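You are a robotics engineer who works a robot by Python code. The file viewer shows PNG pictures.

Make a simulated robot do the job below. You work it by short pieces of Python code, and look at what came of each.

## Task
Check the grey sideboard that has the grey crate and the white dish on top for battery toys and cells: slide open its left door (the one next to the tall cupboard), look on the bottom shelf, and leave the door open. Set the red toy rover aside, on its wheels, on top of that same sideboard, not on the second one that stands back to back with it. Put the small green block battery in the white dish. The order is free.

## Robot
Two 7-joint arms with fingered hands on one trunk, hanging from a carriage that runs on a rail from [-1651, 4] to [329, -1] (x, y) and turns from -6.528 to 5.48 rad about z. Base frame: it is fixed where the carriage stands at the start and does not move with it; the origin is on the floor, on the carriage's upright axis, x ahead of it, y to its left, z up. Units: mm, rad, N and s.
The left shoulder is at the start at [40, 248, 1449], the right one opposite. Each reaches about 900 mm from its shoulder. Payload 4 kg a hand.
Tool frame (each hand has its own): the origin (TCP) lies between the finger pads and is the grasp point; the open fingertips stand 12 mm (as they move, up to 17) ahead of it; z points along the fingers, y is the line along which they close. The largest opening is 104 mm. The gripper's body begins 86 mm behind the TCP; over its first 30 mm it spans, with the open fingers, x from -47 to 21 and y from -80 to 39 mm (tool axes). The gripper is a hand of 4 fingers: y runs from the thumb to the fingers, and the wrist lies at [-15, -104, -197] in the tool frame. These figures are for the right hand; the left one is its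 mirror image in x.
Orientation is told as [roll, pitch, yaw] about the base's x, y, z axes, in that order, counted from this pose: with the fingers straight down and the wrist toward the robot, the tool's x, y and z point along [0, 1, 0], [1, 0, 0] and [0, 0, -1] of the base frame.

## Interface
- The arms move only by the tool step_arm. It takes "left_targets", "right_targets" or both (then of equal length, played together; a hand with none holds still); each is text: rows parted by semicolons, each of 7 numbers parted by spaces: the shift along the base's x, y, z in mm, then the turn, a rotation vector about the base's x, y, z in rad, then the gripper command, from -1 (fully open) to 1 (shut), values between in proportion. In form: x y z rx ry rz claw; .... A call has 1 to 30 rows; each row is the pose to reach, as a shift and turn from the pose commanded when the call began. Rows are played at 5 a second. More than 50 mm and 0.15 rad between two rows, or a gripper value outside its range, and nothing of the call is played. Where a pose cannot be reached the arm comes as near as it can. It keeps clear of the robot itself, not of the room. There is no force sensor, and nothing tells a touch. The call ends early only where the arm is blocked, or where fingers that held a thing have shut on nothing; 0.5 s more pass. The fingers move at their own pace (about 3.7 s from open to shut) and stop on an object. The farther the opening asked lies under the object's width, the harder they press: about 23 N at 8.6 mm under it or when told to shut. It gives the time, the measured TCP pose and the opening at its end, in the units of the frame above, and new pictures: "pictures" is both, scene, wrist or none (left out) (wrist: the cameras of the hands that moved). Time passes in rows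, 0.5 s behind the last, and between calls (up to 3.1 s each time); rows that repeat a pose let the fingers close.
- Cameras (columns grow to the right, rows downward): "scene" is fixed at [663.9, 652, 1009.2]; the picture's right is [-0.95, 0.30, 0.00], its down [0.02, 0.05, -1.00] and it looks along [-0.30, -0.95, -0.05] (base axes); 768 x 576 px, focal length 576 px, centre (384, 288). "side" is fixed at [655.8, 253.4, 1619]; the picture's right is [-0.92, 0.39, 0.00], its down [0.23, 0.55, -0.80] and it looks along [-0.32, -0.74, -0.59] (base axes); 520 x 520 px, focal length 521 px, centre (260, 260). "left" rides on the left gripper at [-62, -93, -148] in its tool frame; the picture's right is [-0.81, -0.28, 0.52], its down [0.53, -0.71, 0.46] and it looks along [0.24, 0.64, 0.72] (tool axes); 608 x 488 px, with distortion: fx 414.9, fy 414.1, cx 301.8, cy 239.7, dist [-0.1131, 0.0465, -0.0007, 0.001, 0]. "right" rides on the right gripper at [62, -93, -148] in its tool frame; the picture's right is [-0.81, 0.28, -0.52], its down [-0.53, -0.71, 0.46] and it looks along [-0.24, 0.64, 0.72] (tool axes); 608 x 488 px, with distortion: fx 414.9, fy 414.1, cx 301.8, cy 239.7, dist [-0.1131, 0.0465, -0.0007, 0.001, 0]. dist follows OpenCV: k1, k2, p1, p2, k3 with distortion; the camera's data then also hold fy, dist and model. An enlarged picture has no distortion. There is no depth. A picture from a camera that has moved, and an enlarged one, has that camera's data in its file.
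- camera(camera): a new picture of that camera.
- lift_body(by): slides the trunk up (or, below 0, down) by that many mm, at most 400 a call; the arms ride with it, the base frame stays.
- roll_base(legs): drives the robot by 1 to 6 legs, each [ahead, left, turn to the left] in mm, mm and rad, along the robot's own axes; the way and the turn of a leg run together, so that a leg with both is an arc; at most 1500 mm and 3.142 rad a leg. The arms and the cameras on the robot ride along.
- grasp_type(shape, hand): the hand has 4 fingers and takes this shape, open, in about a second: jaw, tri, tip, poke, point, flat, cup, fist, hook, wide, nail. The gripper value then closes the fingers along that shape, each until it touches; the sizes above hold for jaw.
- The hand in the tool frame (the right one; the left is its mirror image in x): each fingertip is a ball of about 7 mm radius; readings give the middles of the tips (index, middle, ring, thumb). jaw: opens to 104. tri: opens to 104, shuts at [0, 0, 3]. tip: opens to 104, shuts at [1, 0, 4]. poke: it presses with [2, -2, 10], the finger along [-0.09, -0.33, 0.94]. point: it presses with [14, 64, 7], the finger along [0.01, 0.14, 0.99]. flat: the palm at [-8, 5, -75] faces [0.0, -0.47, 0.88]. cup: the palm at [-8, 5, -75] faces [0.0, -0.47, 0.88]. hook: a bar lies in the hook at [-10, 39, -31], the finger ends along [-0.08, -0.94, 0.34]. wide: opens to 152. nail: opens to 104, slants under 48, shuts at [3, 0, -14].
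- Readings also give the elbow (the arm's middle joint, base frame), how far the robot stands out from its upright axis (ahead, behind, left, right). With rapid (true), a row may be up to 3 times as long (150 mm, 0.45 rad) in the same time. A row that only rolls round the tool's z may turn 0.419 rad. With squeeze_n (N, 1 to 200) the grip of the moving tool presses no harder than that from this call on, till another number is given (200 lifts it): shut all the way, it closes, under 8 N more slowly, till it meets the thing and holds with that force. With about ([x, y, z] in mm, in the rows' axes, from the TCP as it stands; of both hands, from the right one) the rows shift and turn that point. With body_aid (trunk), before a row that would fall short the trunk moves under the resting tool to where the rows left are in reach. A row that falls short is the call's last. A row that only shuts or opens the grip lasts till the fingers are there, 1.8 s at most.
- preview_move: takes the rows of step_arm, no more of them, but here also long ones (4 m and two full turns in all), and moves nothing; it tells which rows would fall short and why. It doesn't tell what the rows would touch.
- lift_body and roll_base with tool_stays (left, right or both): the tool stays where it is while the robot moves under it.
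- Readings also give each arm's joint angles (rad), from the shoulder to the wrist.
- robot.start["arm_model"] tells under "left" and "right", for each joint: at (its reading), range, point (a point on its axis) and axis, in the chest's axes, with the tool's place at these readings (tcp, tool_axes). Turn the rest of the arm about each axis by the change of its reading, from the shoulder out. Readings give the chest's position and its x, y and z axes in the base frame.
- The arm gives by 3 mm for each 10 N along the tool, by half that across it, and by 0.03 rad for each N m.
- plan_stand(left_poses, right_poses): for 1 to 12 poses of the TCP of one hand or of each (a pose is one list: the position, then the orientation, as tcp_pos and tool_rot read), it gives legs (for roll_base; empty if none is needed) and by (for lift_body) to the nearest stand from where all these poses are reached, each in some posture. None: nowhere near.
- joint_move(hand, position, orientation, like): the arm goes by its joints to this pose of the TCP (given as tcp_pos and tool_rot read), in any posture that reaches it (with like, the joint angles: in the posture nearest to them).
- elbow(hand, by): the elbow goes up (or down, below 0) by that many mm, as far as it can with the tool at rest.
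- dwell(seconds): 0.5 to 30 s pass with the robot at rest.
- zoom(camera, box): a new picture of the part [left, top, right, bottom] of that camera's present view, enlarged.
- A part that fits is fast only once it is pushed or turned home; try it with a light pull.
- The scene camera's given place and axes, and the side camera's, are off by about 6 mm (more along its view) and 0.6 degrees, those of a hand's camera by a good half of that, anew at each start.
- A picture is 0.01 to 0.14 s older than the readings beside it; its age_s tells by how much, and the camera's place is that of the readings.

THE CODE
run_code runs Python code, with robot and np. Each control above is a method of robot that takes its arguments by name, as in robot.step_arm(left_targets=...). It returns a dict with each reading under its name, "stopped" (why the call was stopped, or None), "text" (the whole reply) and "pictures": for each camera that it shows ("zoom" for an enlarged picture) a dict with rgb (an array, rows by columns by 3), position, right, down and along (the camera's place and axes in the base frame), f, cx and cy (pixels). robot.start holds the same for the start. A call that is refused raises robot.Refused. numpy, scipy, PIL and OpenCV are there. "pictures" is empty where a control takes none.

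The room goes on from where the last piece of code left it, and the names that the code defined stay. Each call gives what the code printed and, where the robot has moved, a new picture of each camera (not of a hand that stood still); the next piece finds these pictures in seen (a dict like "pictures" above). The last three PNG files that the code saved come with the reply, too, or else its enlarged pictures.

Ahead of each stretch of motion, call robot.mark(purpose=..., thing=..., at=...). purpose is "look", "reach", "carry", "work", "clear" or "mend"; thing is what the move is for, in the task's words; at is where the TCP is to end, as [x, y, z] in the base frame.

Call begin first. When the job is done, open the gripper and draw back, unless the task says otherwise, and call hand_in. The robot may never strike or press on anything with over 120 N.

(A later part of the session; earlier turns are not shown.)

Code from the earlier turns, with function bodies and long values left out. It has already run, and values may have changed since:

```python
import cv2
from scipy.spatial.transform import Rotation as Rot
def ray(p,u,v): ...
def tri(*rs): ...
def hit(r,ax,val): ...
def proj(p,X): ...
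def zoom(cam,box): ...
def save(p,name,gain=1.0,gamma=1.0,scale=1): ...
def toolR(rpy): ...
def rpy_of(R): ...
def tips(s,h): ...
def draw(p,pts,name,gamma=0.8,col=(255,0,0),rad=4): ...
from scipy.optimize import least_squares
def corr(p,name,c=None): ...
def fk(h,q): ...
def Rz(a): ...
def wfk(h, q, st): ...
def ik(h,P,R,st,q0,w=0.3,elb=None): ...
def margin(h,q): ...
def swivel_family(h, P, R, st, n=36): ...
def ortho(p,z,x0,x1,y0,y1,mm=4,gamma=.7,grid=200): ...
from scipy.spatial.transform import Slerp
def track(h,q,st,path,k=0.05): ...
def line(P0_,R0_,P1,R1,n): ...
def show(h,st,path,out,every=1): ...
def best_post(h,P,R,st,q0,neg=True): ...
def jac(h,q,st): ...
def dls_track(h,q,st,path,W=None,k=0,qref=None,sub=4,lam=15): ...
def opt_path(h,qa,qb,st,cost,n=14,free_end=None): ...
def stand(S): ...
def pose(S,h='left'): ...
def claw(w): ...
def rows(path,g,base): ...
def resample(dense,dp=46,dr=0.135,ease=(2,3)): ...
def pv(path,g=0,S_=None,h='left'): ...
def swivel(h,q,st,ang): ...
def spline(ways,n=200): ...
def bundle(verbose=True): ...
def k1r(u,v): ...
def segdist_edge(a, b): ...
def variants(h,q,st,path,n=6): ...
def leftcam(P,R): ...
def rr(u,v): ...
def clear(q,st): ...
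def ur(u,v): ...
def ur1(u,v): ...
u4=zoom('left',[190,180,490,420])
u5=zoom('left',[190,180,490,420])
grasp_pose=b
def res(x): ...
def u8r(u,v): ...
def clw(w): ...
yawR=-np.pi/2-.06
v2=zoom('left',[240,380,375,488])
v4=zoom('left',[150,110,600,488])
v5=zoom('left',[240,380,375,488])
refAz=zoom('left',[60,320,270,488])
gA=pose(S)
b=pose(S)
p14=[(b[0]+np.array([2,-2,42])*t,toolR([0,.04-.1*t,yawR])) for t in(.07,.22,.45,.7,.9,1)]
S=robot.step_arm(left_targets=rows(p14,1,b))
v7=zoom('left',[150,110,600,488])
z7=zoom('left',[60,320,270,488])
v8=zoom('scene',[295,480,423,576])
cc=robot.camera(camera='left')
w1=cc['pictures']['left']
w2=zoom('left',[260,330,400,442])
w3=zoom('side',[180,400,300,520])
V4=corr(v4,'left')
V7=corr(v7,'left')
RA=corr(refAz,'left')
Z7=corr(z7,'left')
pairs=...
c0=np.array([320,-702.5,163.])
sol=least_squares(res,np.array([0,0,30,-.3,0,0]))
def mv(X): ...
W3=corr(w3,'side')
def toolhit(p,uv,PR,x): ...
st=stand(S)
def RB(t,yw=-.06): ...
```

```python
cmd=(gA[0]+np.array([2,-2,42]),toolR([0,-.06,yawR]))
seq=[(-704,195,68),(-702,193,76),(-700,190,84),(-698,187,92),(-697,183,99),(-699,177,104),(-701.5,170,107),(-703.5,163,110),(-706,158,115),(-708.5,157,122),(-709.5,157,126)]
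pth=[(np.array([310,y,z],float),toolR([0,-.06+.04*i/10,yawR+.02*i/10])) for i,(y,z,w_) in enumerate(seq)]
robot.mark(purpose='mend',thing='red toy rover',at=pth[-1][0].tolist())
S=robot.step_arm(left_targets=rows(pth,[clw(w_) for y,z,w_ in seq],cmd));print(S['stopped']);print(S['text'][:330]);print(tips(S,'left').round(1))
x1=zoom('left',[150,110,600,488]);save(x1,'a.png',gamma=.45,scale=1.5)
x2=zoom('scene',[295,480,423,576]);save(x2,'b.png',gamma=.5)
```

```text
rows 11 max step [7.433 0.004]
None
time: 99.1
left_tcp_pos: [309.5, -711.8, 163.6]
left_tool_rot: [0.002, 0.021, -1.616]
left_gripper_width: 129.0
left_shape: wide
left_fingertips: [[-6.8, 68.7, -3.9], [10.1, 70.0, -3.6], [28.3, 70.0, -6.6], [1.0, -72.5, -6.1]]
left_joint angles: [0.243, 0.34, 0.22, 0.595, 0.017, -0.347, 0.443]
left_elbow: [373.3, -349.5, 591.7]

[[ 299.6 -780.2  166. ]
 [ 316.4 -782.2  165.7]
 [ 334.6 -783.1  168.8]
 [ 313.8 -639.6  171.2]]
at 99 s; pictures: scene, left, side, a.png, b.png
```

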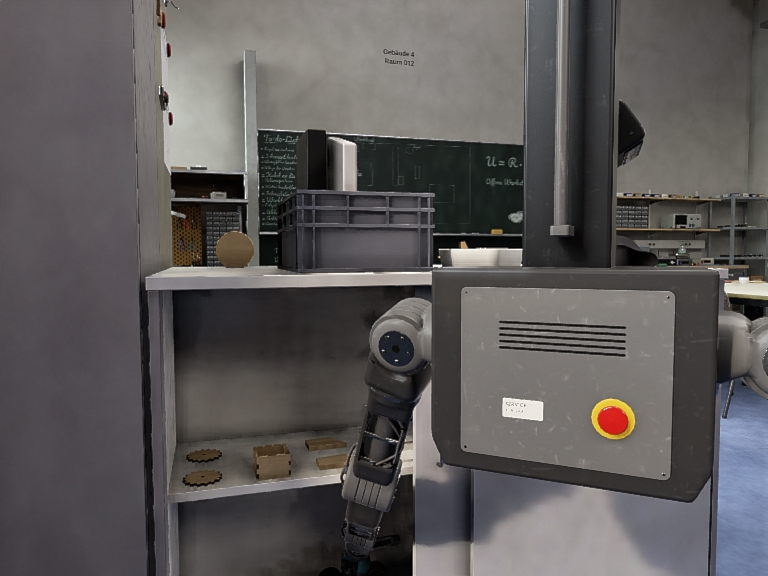

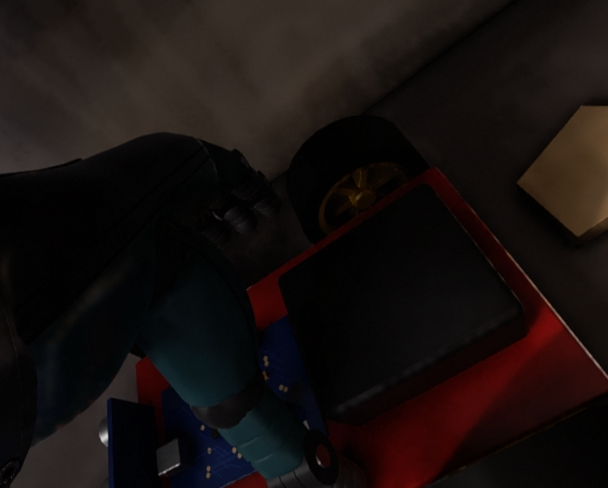

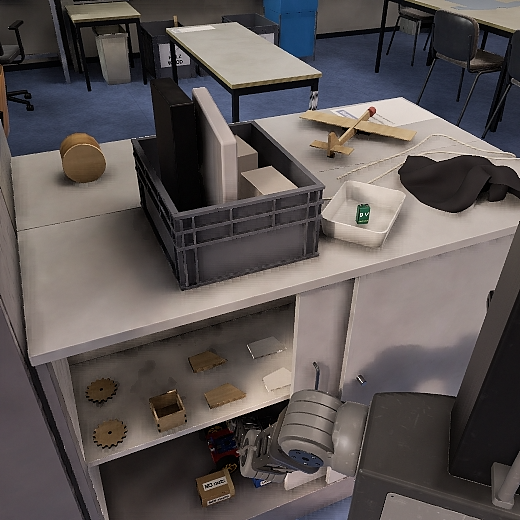

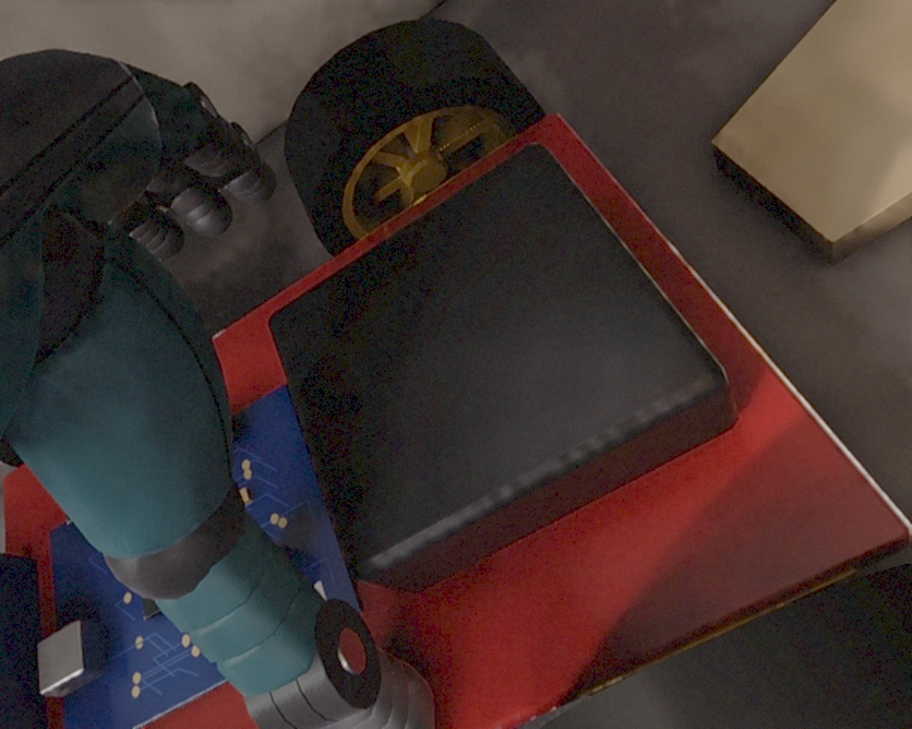

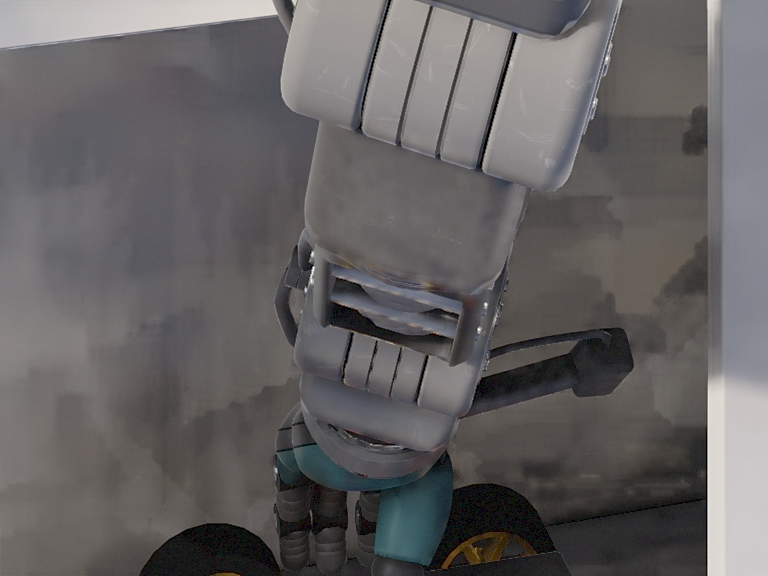

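```python
X1=corr(x1,'left')
def x1r(u,v):return ray(X1,u/1.5,v/1.5)
a=hit(x1r(556,110),2,163);c=hit(x1r(917,537),2,163);e1=hit(x1r(215,335),2,163);e2=hit(x1r(520,724),2,163);print(a,c,e1,e2,np.linalg.norm(a-c))
x3=zoom('side',[180,400,300,520]);save(x3,'a.png',gamma=.5,scale=2)
```

```text
[ 221.8 -737.1  163. ] [ 225.6 -628.9  163. ] [ 328.3 -741.2  163. ] [ 294.6 -630.5  163. ] 108.26670771756204
at 99 s; pictures: a.png
```

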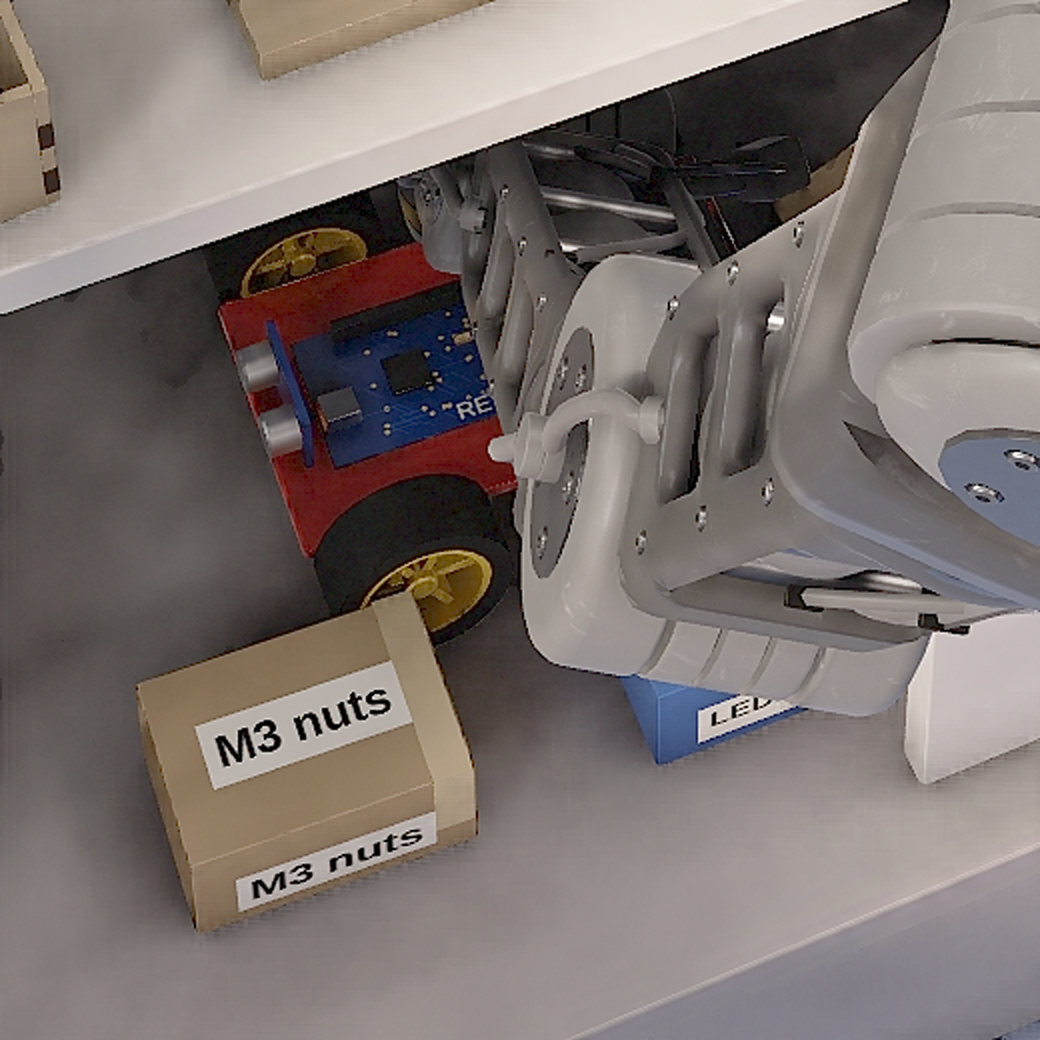

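```python
X3=corr(x3,'side');print('M3',hit(ray(X3,99,467),2,130),hit(ray(X3,239.5,416.5),2,130),'LED',hit(ray(X3,330,383),2,130))
st=stand(S);q=np.array(S['left_joint angles'])
def RB(t,yw=-.033,pit=0.05): return Rz(yw)@Rot.from_euler('y',pit).as_matrix()@Rot.from_euler('x',-t).as_matrix()@toolR([0,0,-np.pi])
TIP=np.array([[-6,42,4],[11,42,3.8],[27.5,42,0],[0,-42,3]]);TIPO=np.array([[-6,59,3.3],[11,59,3.8],[27.5,60,0],[0,-60,2]])
print((TIP@RB(.6).T).round(1))
Ps=np.array([300,-690,228.]);Rs=toolR([0,-.12,-np.pi/2-.06])
qs0=dls_track('left',q,st,line(*pose(S),Ps,Rs,6))[-1][0];print(qs0.round(2),clear(qs0,st))
Pb=np.array([268,-683,222.]);R=RB(.62)
qb,e=ik('left',Pb,R,st,np.array([0.03,.27,.5,.95,-1.85,.75,0.7]),w=3);qb=dls_track('left',qb,st,[(Pb,R)])[0][0];print(qb.round(2))
for t in np.linspace(0,1,11):
    qq=qs0+(qb-qs0)*t;p,Rq,pts,ax=wfk('left',qq,st);tp=p+TIPO@Rq.T;print(p.round(),'tips min',tp.min(0).round(),'wr',pts[5].round(),clear(qq,st))
print('rows instead');pp=line(Ps,Rs,Pb,R,14)
for o in variants('left',qs0,st,pp,4):print(o[-1][0].round(2),min(clear(a,st)[1][0] for a,e in o))
```

```text
M3 [ 489.9 -536.   130. ] [ 390.  -532.1  130. ] LED [ 323.3 -530.2  130. ]
[[-42.2   4.1  -4.6]
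 [-42.1  -9.8   5.2]
 [-41.9 -21.3  17.6]
 [ 41.7  -3.1  -4.6]]
[-0.06  0.24  0.32  1.19 -0.13 -0.49  0.54] ('fore', (85, 95), 'elbow', 265, 'cam', 64)
[ 0.02  0.25  0.51  0.97 -1.85  0.76  0.76]
[ 300. -690.  228.] tips min [ 290. -751.  219.] wr [ 323. -564.  411.] ('fore', (85, 95), 'elbow', 265, 'cam', 64)
[ 311. -716.  243.] tips min [ 296. -777.  226.] wr [ 329. -567.  409.] ('fore', (86, 101), 'elbow', 262, 'cam', 66)
[ 315. -736.  258.] tips min [ 294. -796.  236.] wr [ 336. -570.  406.] ('fore', (86, 107), 'elbow', 260, 'cam', 68)
[ 312. -751.  272.] tips min [ 284. -808.  246.] wr [ 342. -573.  404.] ('fore', (87, 113), 'elbow', 258, 'cam', 71)
[ 305. -759.  281.] tips min [ 269. -813.  254.] wr [ 349. -575.  401.] ('fore', (87, 119), 'elbow', 256, 'cam', 74)
[ 295. -761.  286.] tips min [ 252. -810.  258.] wr [ 355. -577.  399.] ('fore', (88, 125), 'elbow', 253, 'cam', 78)
[ 283. -756.  284.] tips min [ 234. -801.  259.] wr [ 361. -579.  396.] ('fore', (89, 130), 'elbow', 251, 'cam', 85)
[ 273. -746.  275.] tips min [ 219. -785.  254.] wr [ 367. -581.  394.] ('fore', (90, 135), 'elbow', 249, 'cam', 94)
[ 266. -729.  261.] tips min [ 208. -763.  245.] wr [ 373. -582.  391.] ('fore', (91, 140), 'elbow', 247, 'cam', 106)
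[ 264. -708.  243.] tips min [ 204. -735.  233.] wr [ 379. -583.  389.] ('fore', (91, 144), 'elbow', 244, 'cam', 121)
[ 268. -683.  222.] tips min [ 208. -703.  217.] wr [ 384. -584.  386.] ('fore', (92, 149), 'elbow', 242, 'cam', 138)
rows instead
[ 0.07  0.83 -0.67  0.97 -0.15  0.28  0.17] 35
[ 0.05  0.81 -0.62  0.97 -0.25  0.29  0.23] 38
[ 0.1   0.85 -0.74  0.97 -0.02  0.28  0.09] 31
[ 0.07  0.83 -0.67  0.97 -0.16  0.28  0.18] 35
[ 0.1   0.85 -0.75  0.97  0.01  0.28  0.06] 30
at 99 s; pictures: none, as the robot has not moved
```

```python
cmd=pth[-1]
Ps=np.array([330,-674,228.]);Rs=toolR([0,-.12,-np.pi/2-.1])
w=[cmd,(np.array([309.5,-710,180.]),cmd[1]),(np.array([310,-704,207.]),toolR([0,-.06,-np.pi/2-.045])),(Ps,Rs)]
p15=resample(spline(w),dp=18,ease=(1,2));print([p.round().tolist() for p,R in p15])
gg=[clw(126) if p[2]<190 else clw(104) for p,R in p15]
robot.mark(purpose='mend',thing='red toy rover',at=Ps.tolist())
S=robot.step_arm(left_targets=rows(p15,gg,cmd));print(S['stopped']);print(S['text'][:330])
if S['stopped'] is None:
    S=robot.grasp_type(shape='jaw',hand='left');print(S['stopped']);print(S['text'][:330])
q=np.array(S['left_joint angles']);st=stand(S)
for t in np.linspace(0,1,6):
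    qq=q+(qb-q)*t;p,Rq,pts,ax=wfk('left',qq,st);tp=p+TIPO@Rq.T;print(p.round(),'tips min',tp.min(0).round(),clear(qq,st))
y1=zoom('left',[208,168,608,488]);save(y1,'a.png',gamma=.45,scale=1.5)
```

```text
[[310.0, -710.0, 166.0], [309.0, -710.0, 183.0], [309.0, -707.0, 199.0], [313.0, -699.0, 214.0], [321.0, -687.0, 222.0], [327.0, -678.0, 226.0], [330.0, -674.0, 228.0]]
rows 7 max step [17.023  0.034]
None
time: 101.5
left_tcp_pos: [328.6, -676.0, 227.5]
left_tool_rot: [0.003, -0.12, -1.671]
left_gripper_width: 105.1
left_shape: wide
left_fingertips: [[-6.3, 58.5, 1.9], [11.0, 59.1, 4.5], [27.3, 60.0, -0.5], [0.2, -59.0, 2.0]]
left_joint angles: [-0.159, 0.302, 0.286, 1.229, -0.016, -0.457, 0.513]
left_elbow: [450.1, -250.6, 568.0
None
time: 102.4
left_tcp_pos: [328.7, -675.9, 227.4]
left_tool_rot: [0.003, -0.12, -1.671]
left_gripper_width: 101.0
left_shape: jaw
left_fingertips: [[-6.3, 58.5, 1.9], [11.0, 59.1, 4.5], [27.3, 60.0, -0.5], [0.2, -59.0, 2.0]]
left_joint angles: [-0.159, 0.302, 0.286, 1.229, -0.017, -0.457, 0.513]
left_elbow: [450.1, -250.6, 568.0]
[ 328. -676.  227.] tips min [ 317. -738.  218.] ('fore', (88, 122), 'elbow', 274, 'cam', 55)
[ 337. -726.  259.] tips min [ 315. -786.  236.] ('fore', (88, 131), 'elbow', 268, 'cam', 69)
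[ 323. -751.  282.] tips min [ 286. -805.  255.] ('fore', (88, 138), 'elbow', 261, 'cam', 81)
[ 295. -751.  285.] tips min [ 246. -795.  260.] ('fore', (89, 143), 'elbow', 255, 'cam', 94)
[ 272. -727.  263.] tips min [ 214. -760.  247.] ('fore', (90, 146), 'elbow', 249, 'cam', 112)
[ 267. -683.  223.] tips min [ 207. -703.  218.] ('fore', (92, 147), 'elbow', 243, 'cam', 137)
at 102 s; pictures: scene, left, side, a.png
```

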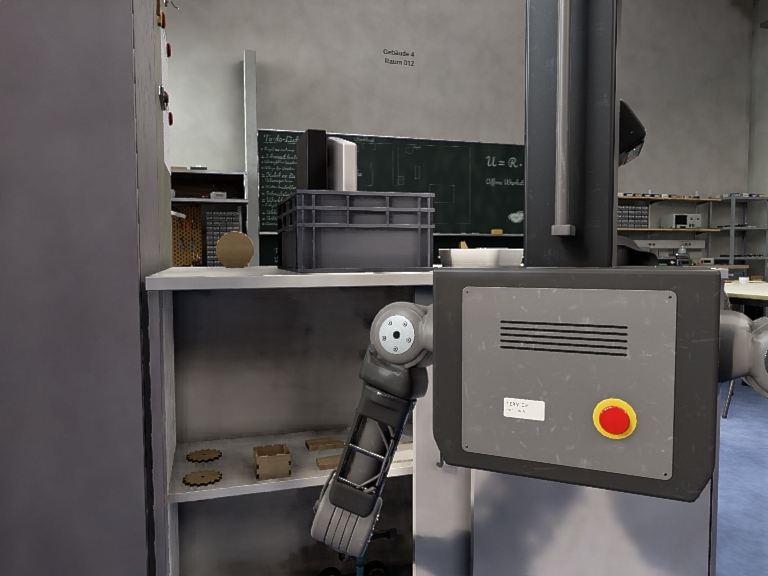

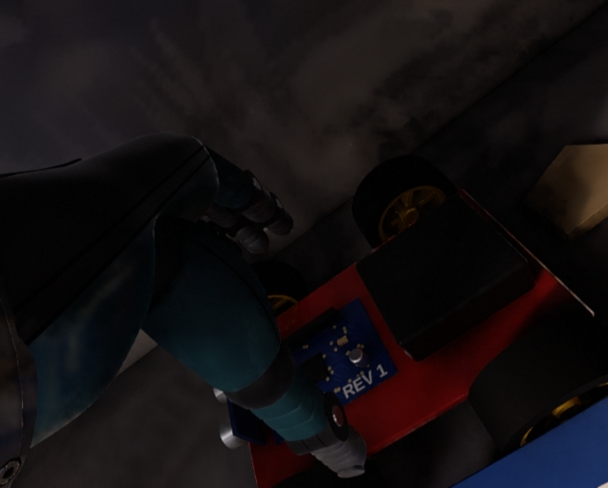

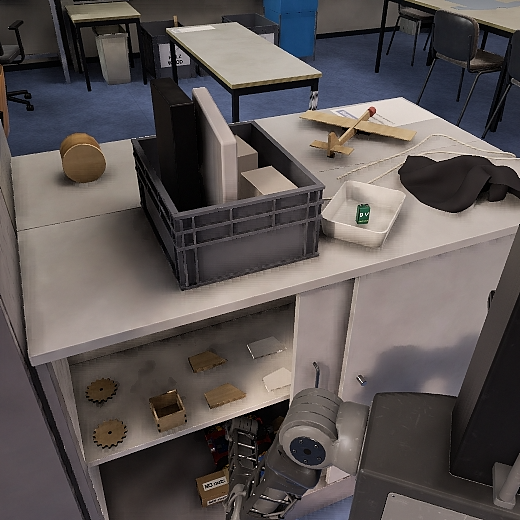

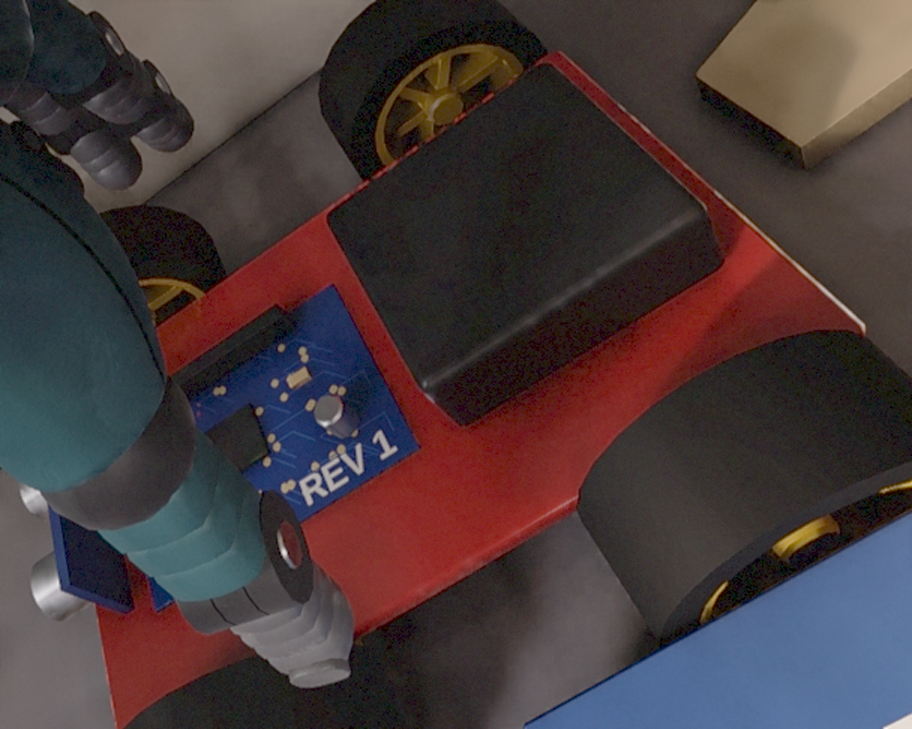

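```python
Y1=corr(y1,'left')
def y1r(u,v):return ray(Y1,u/1.5,v/1.5)
B=np.array([hit(y1r(*uv),2,188.5) for uv in[(322,215),(549,58),(712,208),(422,391)]]);print(B.tolist(),B.mean(0))
print([hit(y1r(*uv),2,163.5) for uv in[(464,429),(728,262),(555,48),(870,329),(220,285),(400,617)]])
Pb=np.array([B.mean(0)[0],B.mean(0)[1]+2,222.]);R=RB(.62)
qb=dls_track('left',qb,st,[(Pb,R)])[0][0];print(Pb,qb.round(2),clear(qb,st))
robot.mark(purpose='reach',thing='red toy rover',at=[float(Pb[0]),float(Pb[1]),179])
try:
    S=robot.joint_move(hand='left',position=Pb.tolist(),orientation=rpy_of(R).tolist(),like=qb.tolist());print(S['stopped']);print(S['text'][:330])
    print(clear(np.array(S['left_joint angles']),stand(S)))
    y2=zoom('left',[158,168,558,488]);save(y2,'a.png',gamma=.45,scale=1.5)
except robot.Refused as ex:print('refused',ex)
```

```text
[[301.4, -716.1, 188.5], [232.2, -713.4, 188.5], [233.7, -655.2, 188.5], [302.8, -657.8, 188.5]] [ 267.525 -685.625  188.5  ]
[array([ 302.7, -658.4,  163.5]), array([ 233.9, -656.8,  163.5]), array([ 222.4, -737.9,  163.5]), array([ 225. , -629.7,  163.5]), array([ 343.5, -740.9,  163.5]), array([ 336.1, -631.1,  163.5])]
[ 267.525 -683.625  222.   ] [ 0.02  0.25  0.51  0.96 -1.84  0.76  0.75] ('fore', (92, 148), 'elbow', 241, 'cam', 138)
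None
time: 105.7
left_tcp_pos: [267.0, -683.0, 221.0]
left_tool_rot: [0.615, -0.05, 3.11]
left_gripper_width: 101.0
left_shape: jaw
left_fingertips: [[-6.3, 58.5, 1.9], [11.0, 59.1, 4.5], [28.2, 60.2, 0.2], [0.2, -59.0, 2.0]]
left_joint angles: [0.014, 0.276, 0.457, 0.948, -1.794, 0.73, 0.759]
left_elbow: [408.6, -287.6, 570.7]
right
('fore', (91, 149), 'elbow', 238, 'cam', 137)
at 106 s; pictures: scene, left, side, a.png
```

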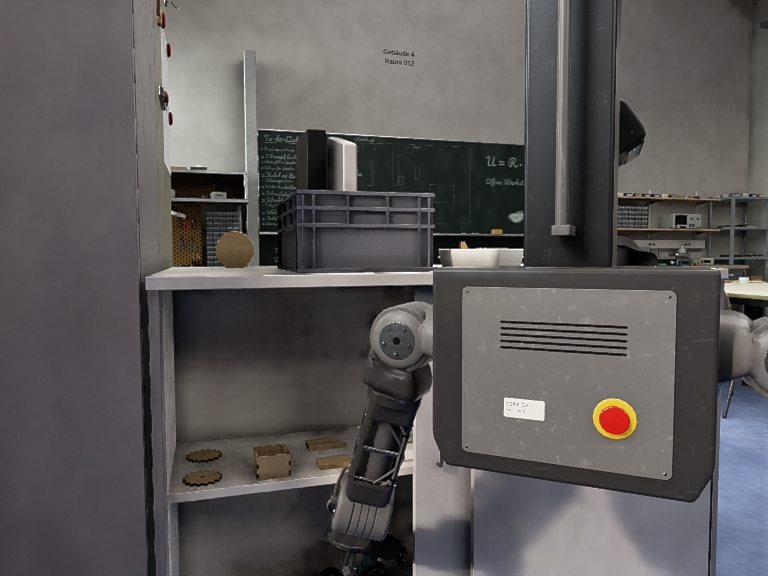

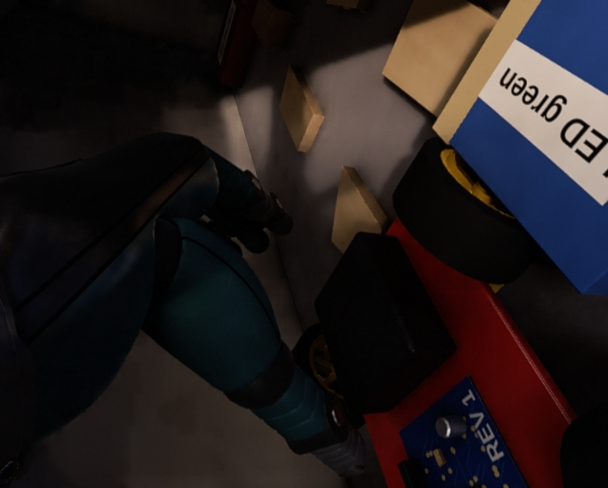

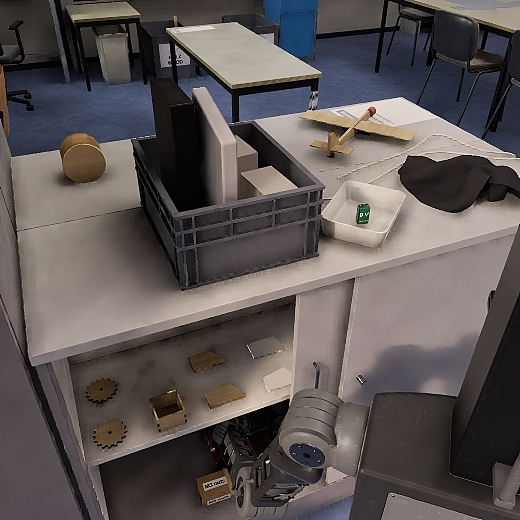

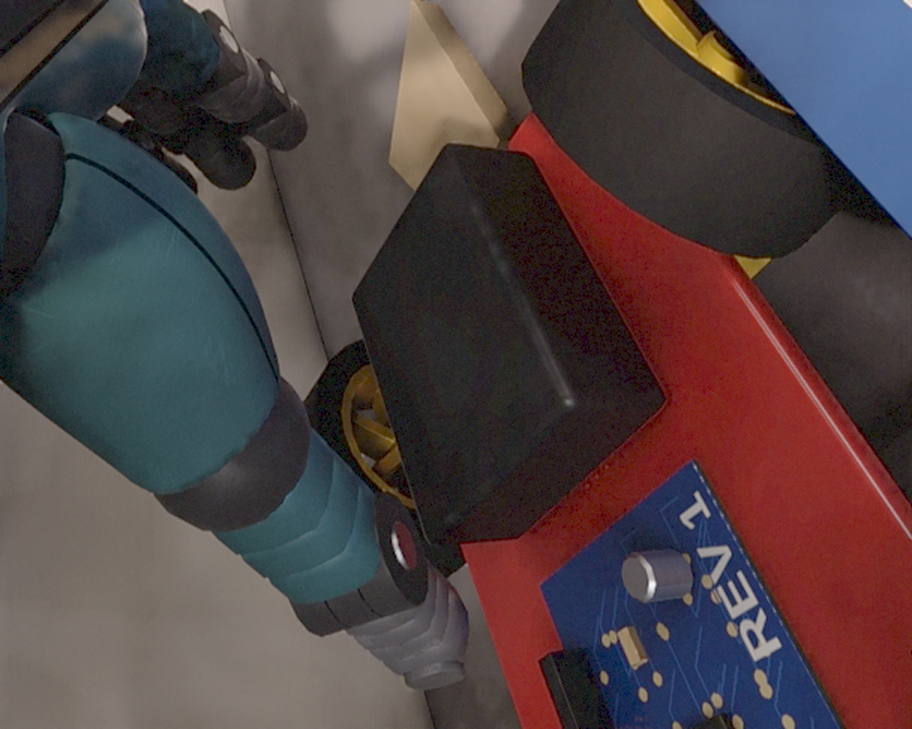

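```python
Y2=corr(y2,'left')
def y2r(u,v):return ray(Y2,u/1.5,v/1.5)
for n,a,b_ in[('pcb near',(421,450),(696,460)),('pcb far',(333,284),(541,585)),('cap',(329,411),(638,576)),('box near front bot',(464,429),(669,401)),('box near front top',(423,388),(569,403)),('box far front top',(322,215),(428,548)),('box far rear top',(549,58),(350,299)),('box near rear top',(712,208),(445,141))]:print(n,tri(y1r(*a),y2r(*b_)))
y3=zoom('left',[170,0,400,170]);save(y3,'a.png',gamma=.4)
```

```text
pcb near (array([ 313.8, -659.3,  165.2]), [0.3, 0.3])
pcb far (array([ 312.1, -713.7,  165.6]), [0.0, 0.0])
cap (array([ 326.8, -674.8,  175.9]), [0.2, 0.2])
box near front bot (array([ 302.5, -657.7,  165.3]), [0.3, 0.3])
box near front top (array([ 302.4, -658.3,  188.7]), [0.2, 0.2])
box far front top (array([ 301.3, -715.2,  189.5]), [0.1, 0.1])
box far rear top (array([ 232.3, -715.1,  187.8]), [0.8, 0.8])
box near rear top (array([ 233.9, -656.1,  188.4]), [0.7, 0.7])
at 106 s; pictures: a.png
```

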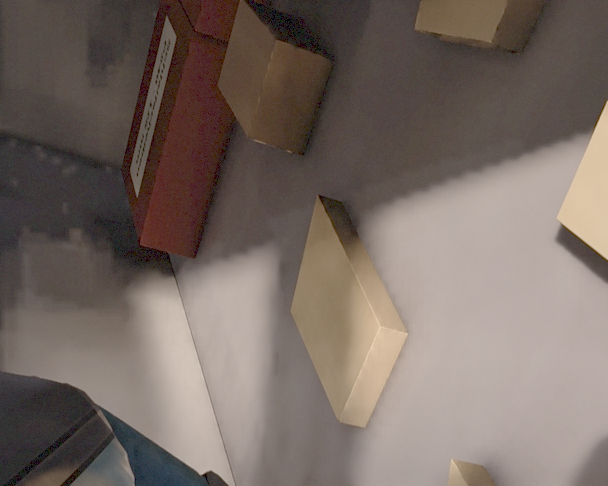

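```python
Rg=RB(.57,-.025);Gb2=np.array([267.3,-683.3,179.]);b=pose(S);print((Gb2+TIP@Rg.T).round(1))
sl=Slerp([0,1],Rot.from_matrix([b[1],Rg]))
p16=[(b[0]+(Gb2-b[0])*t,sl(t).as_matrix()) for t in(.1,.28,.48,.67,.83,.94,1)]
o=dls_track('left',np.array(S['left_joint angles']),stand(S),p16);print(o[-1][0].round(2),clear(o[-1][0],stand(S)))
t=pv(p16,claw(82));print(t)
if t.startswith('every'):
    S=robot.step_arm(left_targets=rows(p16,claw(82),b));print(S['stopped']);print(S['text'][:330])
    print(clear(np.array(S['left_joint angles']),stand(S)),tips(S,'left').round(1))
    y4=zoom('left',[158,168,558,488]);save(y4,'a.png',gamma=.45,scale=1.5)
```

```text
[[ 225.1 -679.4  174.5]
 [ 225.2 -693.6  183.8]
 [ 225.5 -705.4  195.9]
 [ 309.1 -686.   174.4]]
[ 0.17  0.31  0.49  0.61 -1.71  0.73  0.55] ('fore', (95, 144), 'elbow', 199, 'cam', 138)
every row is in reach
rows 7 max step [8.4   0.009]
None
time: 107.5
left_tcp_pos: [268.2, -685.8, 180.5]
left_tool_rot: [0.577, -0.048, 3.114]
left_gripper_width: 80.9
left_shape: jaw
left_fingertips: [[-6.8, 48.2, 3.8], [11.2, 48.4, 4.4], [27.0, 48.5, 1.0], [1.0, -48.4, 3.3]]
left_joint angles: [0.175, 0.311, 0.476, 0.607, -1.698, 0.73, 0.534]
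left_elbow: [391.8, -330.2, 582.6]
righ
('fore', (94, 144), 'elbow', 198, 'cam', 138) [[ 219.8 -680.8  175.9]
 [ 219.7 -696.3  185.2]
 [ 219.8 -707.6  196.7]
 [ 316.3 -689.8  176. ]]
at 108 s; pictures: scene, left, side, a.png
```

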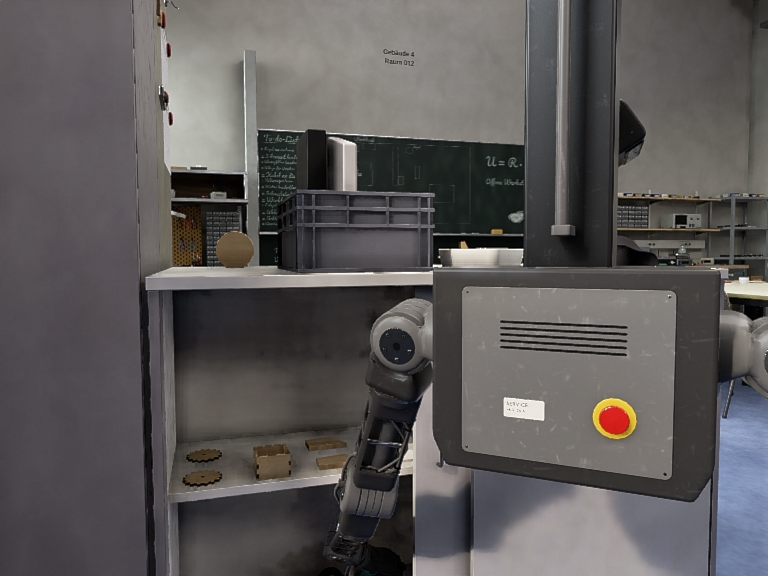

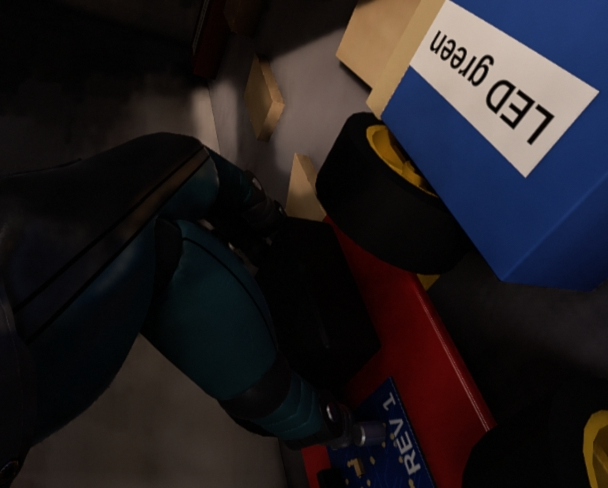

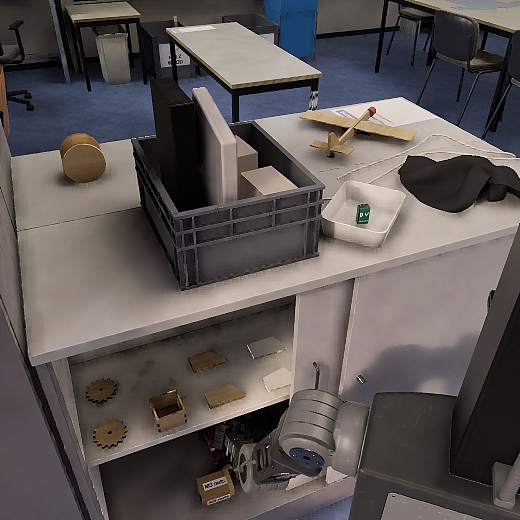

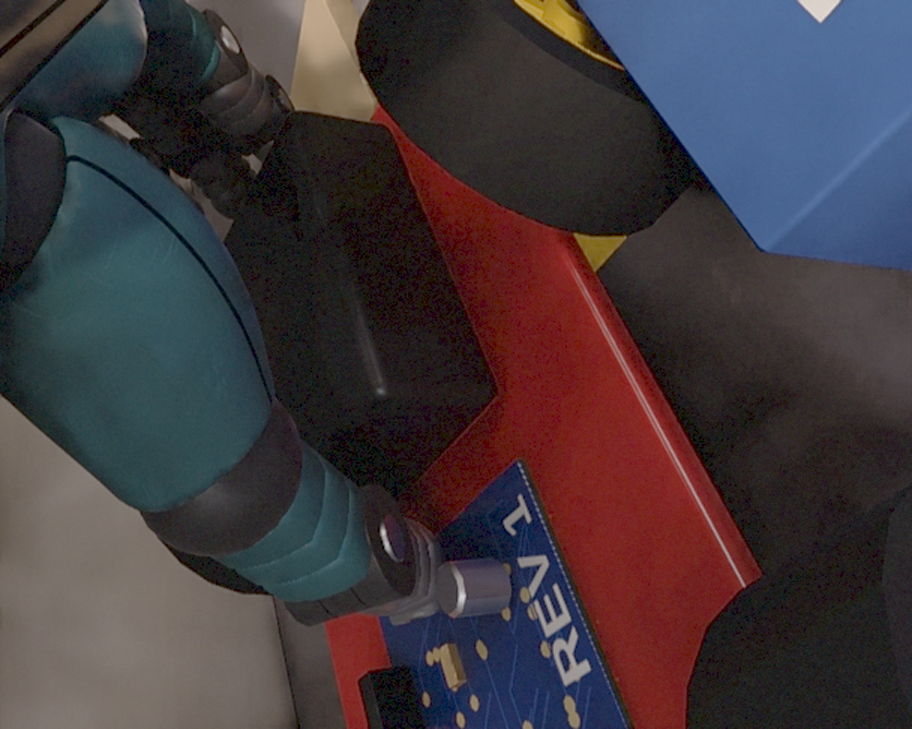

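```python
Y4=corr(y4,'left')
def y4r(u,v):return ray(Y4,u/1.5,v/1.5)
for n,a,b_ in[('pcb near',(421,450),(521,459)),('cap',(329,411),(448,590)),('box near front top',(423,388),(381,391))]:print(n,tri(y1r(*a),y4r(*b_)))
S=robot.step_arm(left_targets='-0.5 2 -1.3 0 0 0 %.3f; -0.5 2 -1.3 0 0 0 1; -0.5 2 -1.3 0 0 0 1'%claw(82),squeeze_n=200);print(S['stopped']);print(S['text'][:330]);print(tips(S,'left').round(1))
y5=zoom('left',[158,168,558,488]);save(y5,'a.png',gamma=.45,scale=1.5)
```

```text
pcb near (array([ 314. , -659.4,  166. ]), [0.8, 0.8])
cap (array([ 327.1, -674.9,  176.7]), [0.9, 0.9])
box near front top (array([ 302.5, -658.3,  189.2]), [0.5, 0.5])
None
time: 109.2
left_tcp_pos: [268.5, -682.9, 180.9]
left_tool_rot: [0.579, -0.05, 3.115]
left_gripper_width: 60.7
left_shape: jaw
left_fingertips: [[-5.8, 38.9, 4.0], [10.9, 39.6, 3.5], [27.8, 37.1, 0.1], [2.4, -40.2, 3.6]]
left_joint angles: [0.168, 0.307, 0.476, 0.616, -1.696, 0.728, 0.534]
left_elbow: [390.4, -326.2, 583.9]
righ
[[ 229.4 -679.2  176.3]
 [ 228.8 -692.9  185.9]
 [ 231.6 -705.3  197.9]
 [ 308.4 -687.9  177.2]]
at 109 s; pictures: scene, left, side, a.png
```

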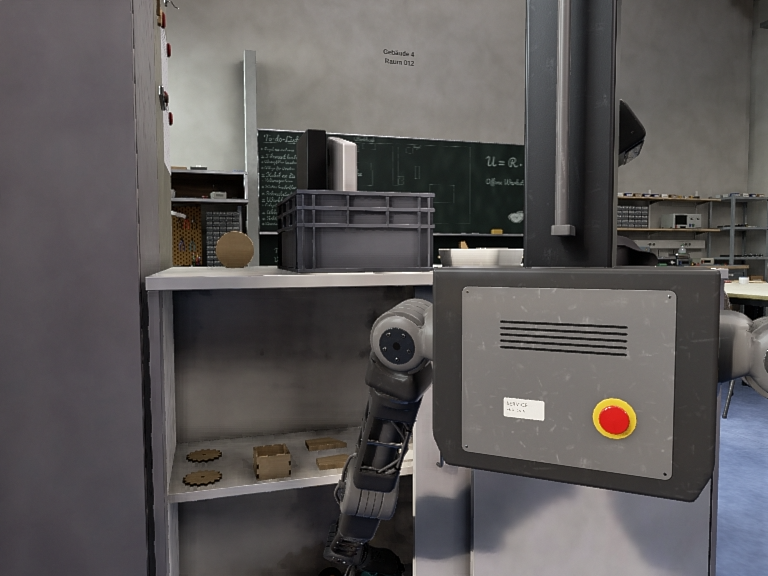

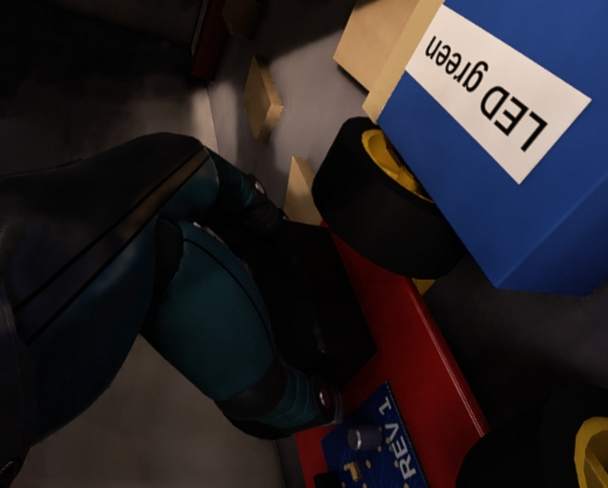

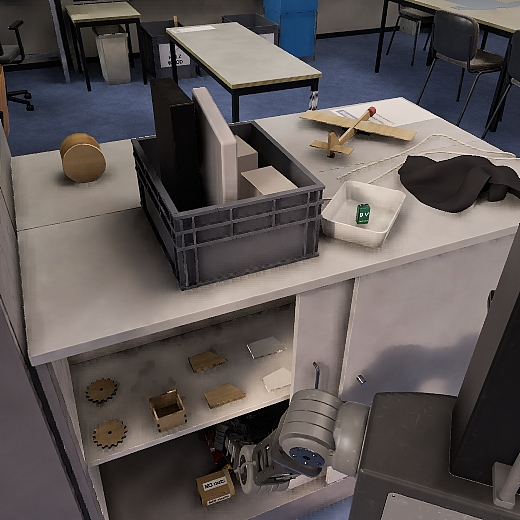

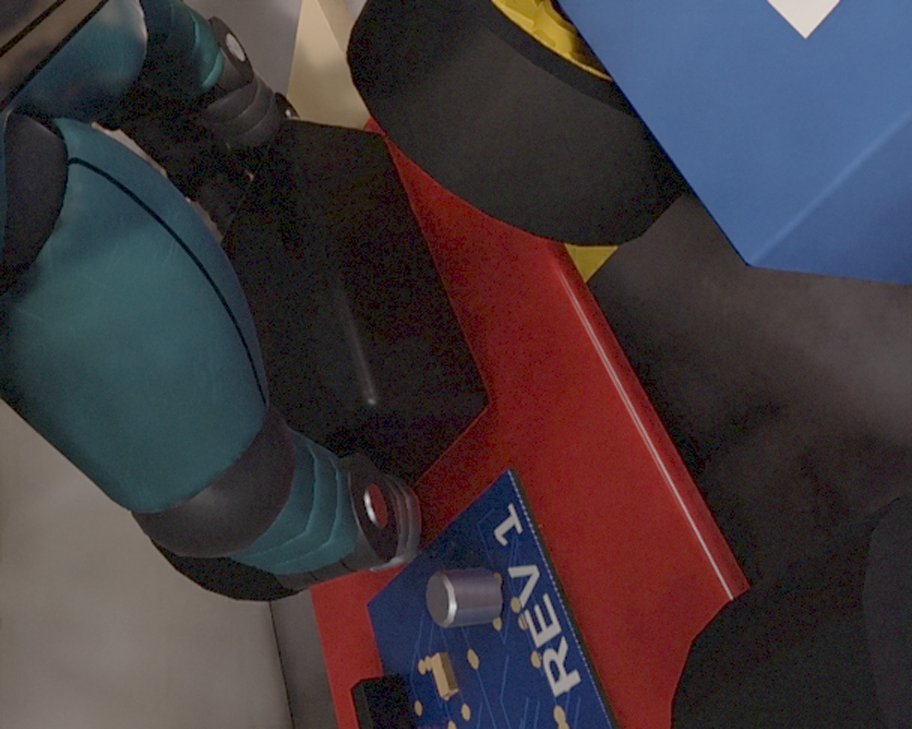

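```python
y6=zoom('left',[158,168,558,488]);gB=pose(S);refB=robot.camera(camera='left')['pictures']['left']
robot.mark(purpose='carry',thing='red toy rover',at=[578,-580,1020])
S=robot.step_arm(left_targets='0 0 1.5 0 0 0 1; 0 -0.5 5 0 0 0 1; 0 -1.5 9 0 0 0 1; 0 -2.5 12 0 0 0 1');print(S['stopped']);print(S['text'][:330]);print(tips(S,'left').round(1))
y7=zoom('left',[158,168,558,488]);save(np.hstack([y6['rgb'],y7['rgb']]),'a.png',gamma=.45,scale=1.3)
```

```text
None
time: 110.5
left_tcp_pos: [266.8, -683.3, 190.3]
left_tool_rot: [0.577, -0.057, 3.115]
left_gripper_width: 58.9
left_shape: jaw
left_fingertips: [[-6.7, 38.8, 3.8], [11.3, 38.6, 4.1], [26.6, 33.8, 0.3], [-0.3, -39.2, 2.8]]
left_joint angles: [0.126, 0.305, 0.457, 0.707, -1.716, 0.735, 0.614]
left_elbow: [398.5, -317.1, 579.0]
ri
[[ 227.8 -678.7  185.7]
 [ 228.1 -694.   195.2]
 [ 233.3 -704.9  206.5]
 [ 305.7 -685.6  185.6]]
at 111 s; pictures: scene, left, side, a.png
```

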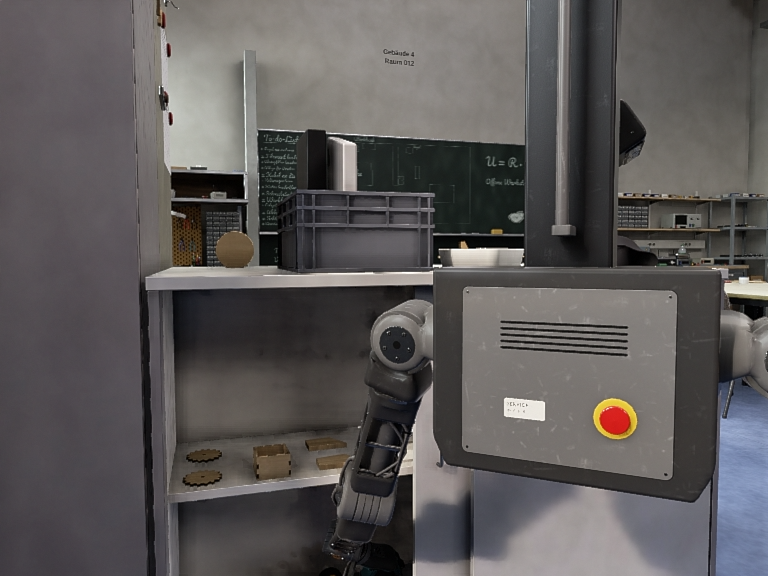

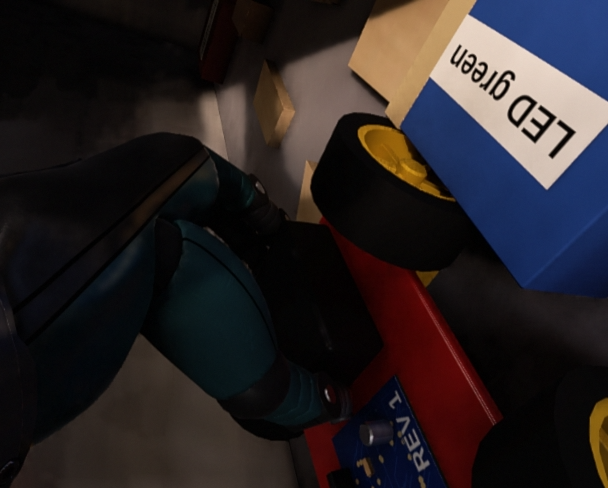

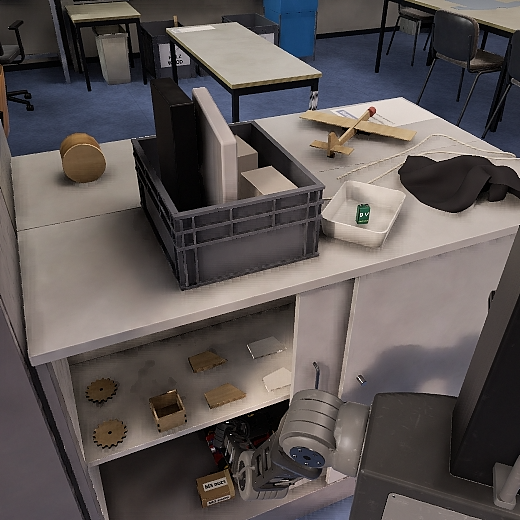

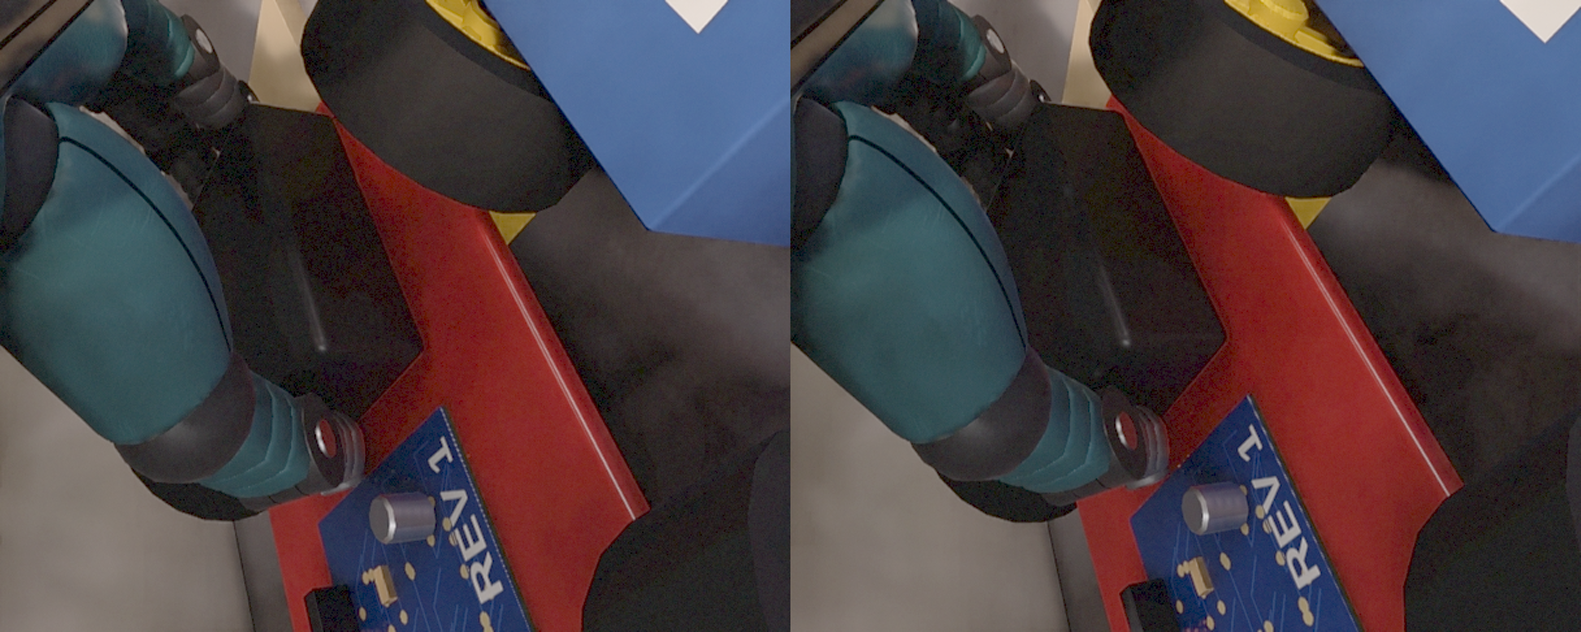

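```python
def feat_track(a,b,pts):
    f=lambda p:cv2.cvtColor((255*(p['rgb']/255.)**.45).astype(np.uint8),cv2.COLOR_RGB2GRAY)
    n,stt,_=cv2.calcOpticalFlowPyrLK(f(a),f(b),np.float32(pts).reshape(-1,1,2),None,winSize=(25,25),maxLevel=3);return n[:,0]
Y6=corr(y6,'left')
fp=np.array([(442,406),(386,517),(321,348),(318,523),(386,586),(411,573),(651,511),(320,100),(336,117),(424,352),(480,210)])/1.3
fz=[165.6,176,188.7,165.6,166.5,165.7,164.3,164.3,164.3,164.3,164.3]
use=[0,1,2,3,4,5,7,8,9]
XB=np.array([hit(ray(Y6,*fp[i]),2,fz[i]) for i in use]);cB=np.array([267.5,-686,176.])
WB=np.array([[381,-606,130],[376.5,-772,130],[261,-603,130],[256.5,-769,130.]])
def rover_state(pic,prev=None):
    uv=feat_track(y6,pic,fp[use]) if prev is None else prev;C=corr(pic,'left')
    f=lambda x,X:(X-cB)@Rot.from_rotvec(x[3:]).as_matrix().T+cB+x[:3]
    Pn,Rn=pose(S);dR=Rn@gB[1].T;x0=np.r_[Pn+dR@(cB-gB[0])-cB,Rot.from_matrix(dR).as_rotvec()]
    sol=least_squares(lambda x:(proj(C,f(x,XB))-uv).ravel(),x0,loss='soft_l1')
    Rr=Rot.from_rotvec(sol.x[3:]).as_matrix()
    print('pose',sol.x.round(3),'resid',np.abs(sol.fun).max().round(1));print('wheel bottoms',f(sol.x,WB).round(1).tolist())
    print('rel rot',Rot.from_matrix(dR.T@Rr).as_rotvec().round(3),'tips in rover',((tips(S,'left')-cB-sol.x[:3])@Rr+cB).round(1).tolist())
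    return sol.x,uv
xs,uv7=rover_state(y7)
y8=zoom('left',[158,168,558,488]);xs,uv8=rover_state(y8);print((uv8-uv7).round(1).tolist())
```

```text
pose [0.612 2.273 7.771 0.038 0.035 0.022] resid 0.9
wheel bottoms [[378.2, -599.4, 137.0], [377.3, -765.4, 130.8], [258.2, -599.2, 141.2], [257.3, -765.2, 135.0]]
rel rot [0.036 0.028 0.023] tips in rover [[227.3, -680.0, 176.3], [226.9, -694.9, 186.4], [231.4, -705.5, 198.2], [305.0, -688.6, 179.2]]
pose [0.623 2.298 7.769 0.039 0.034 0.023] resid 0.7
wheel bottoms [[378.2, -599.3, 137.2], [377.3, -765.3, 130.8], [258.2, -599.2, 141.3], [257.4, -765.1, 134.9]]
rel rot [0.037 0.027 0.023] tips in rover [[227.2, -680.1, 176.3], [226.9, -694.9, 186.4], [231.4, -705.5, 198.3], [305.0, -688.7, 179.2]]
[[-0.0, -0.10000000149011612], [-0.0, -0.10000000149011612], [-0.0, 0.0], [0.20000000298023224, -0.0], [0.0, 0.0], [-0.0, 0.0], [0.0, 0.10000000149011612], [-0.10000000149011612, -0.10000000149011612], [0.10000000149011612, -0.30000001192092896]]
at 111 s; pictures: 199_zoom.png
```

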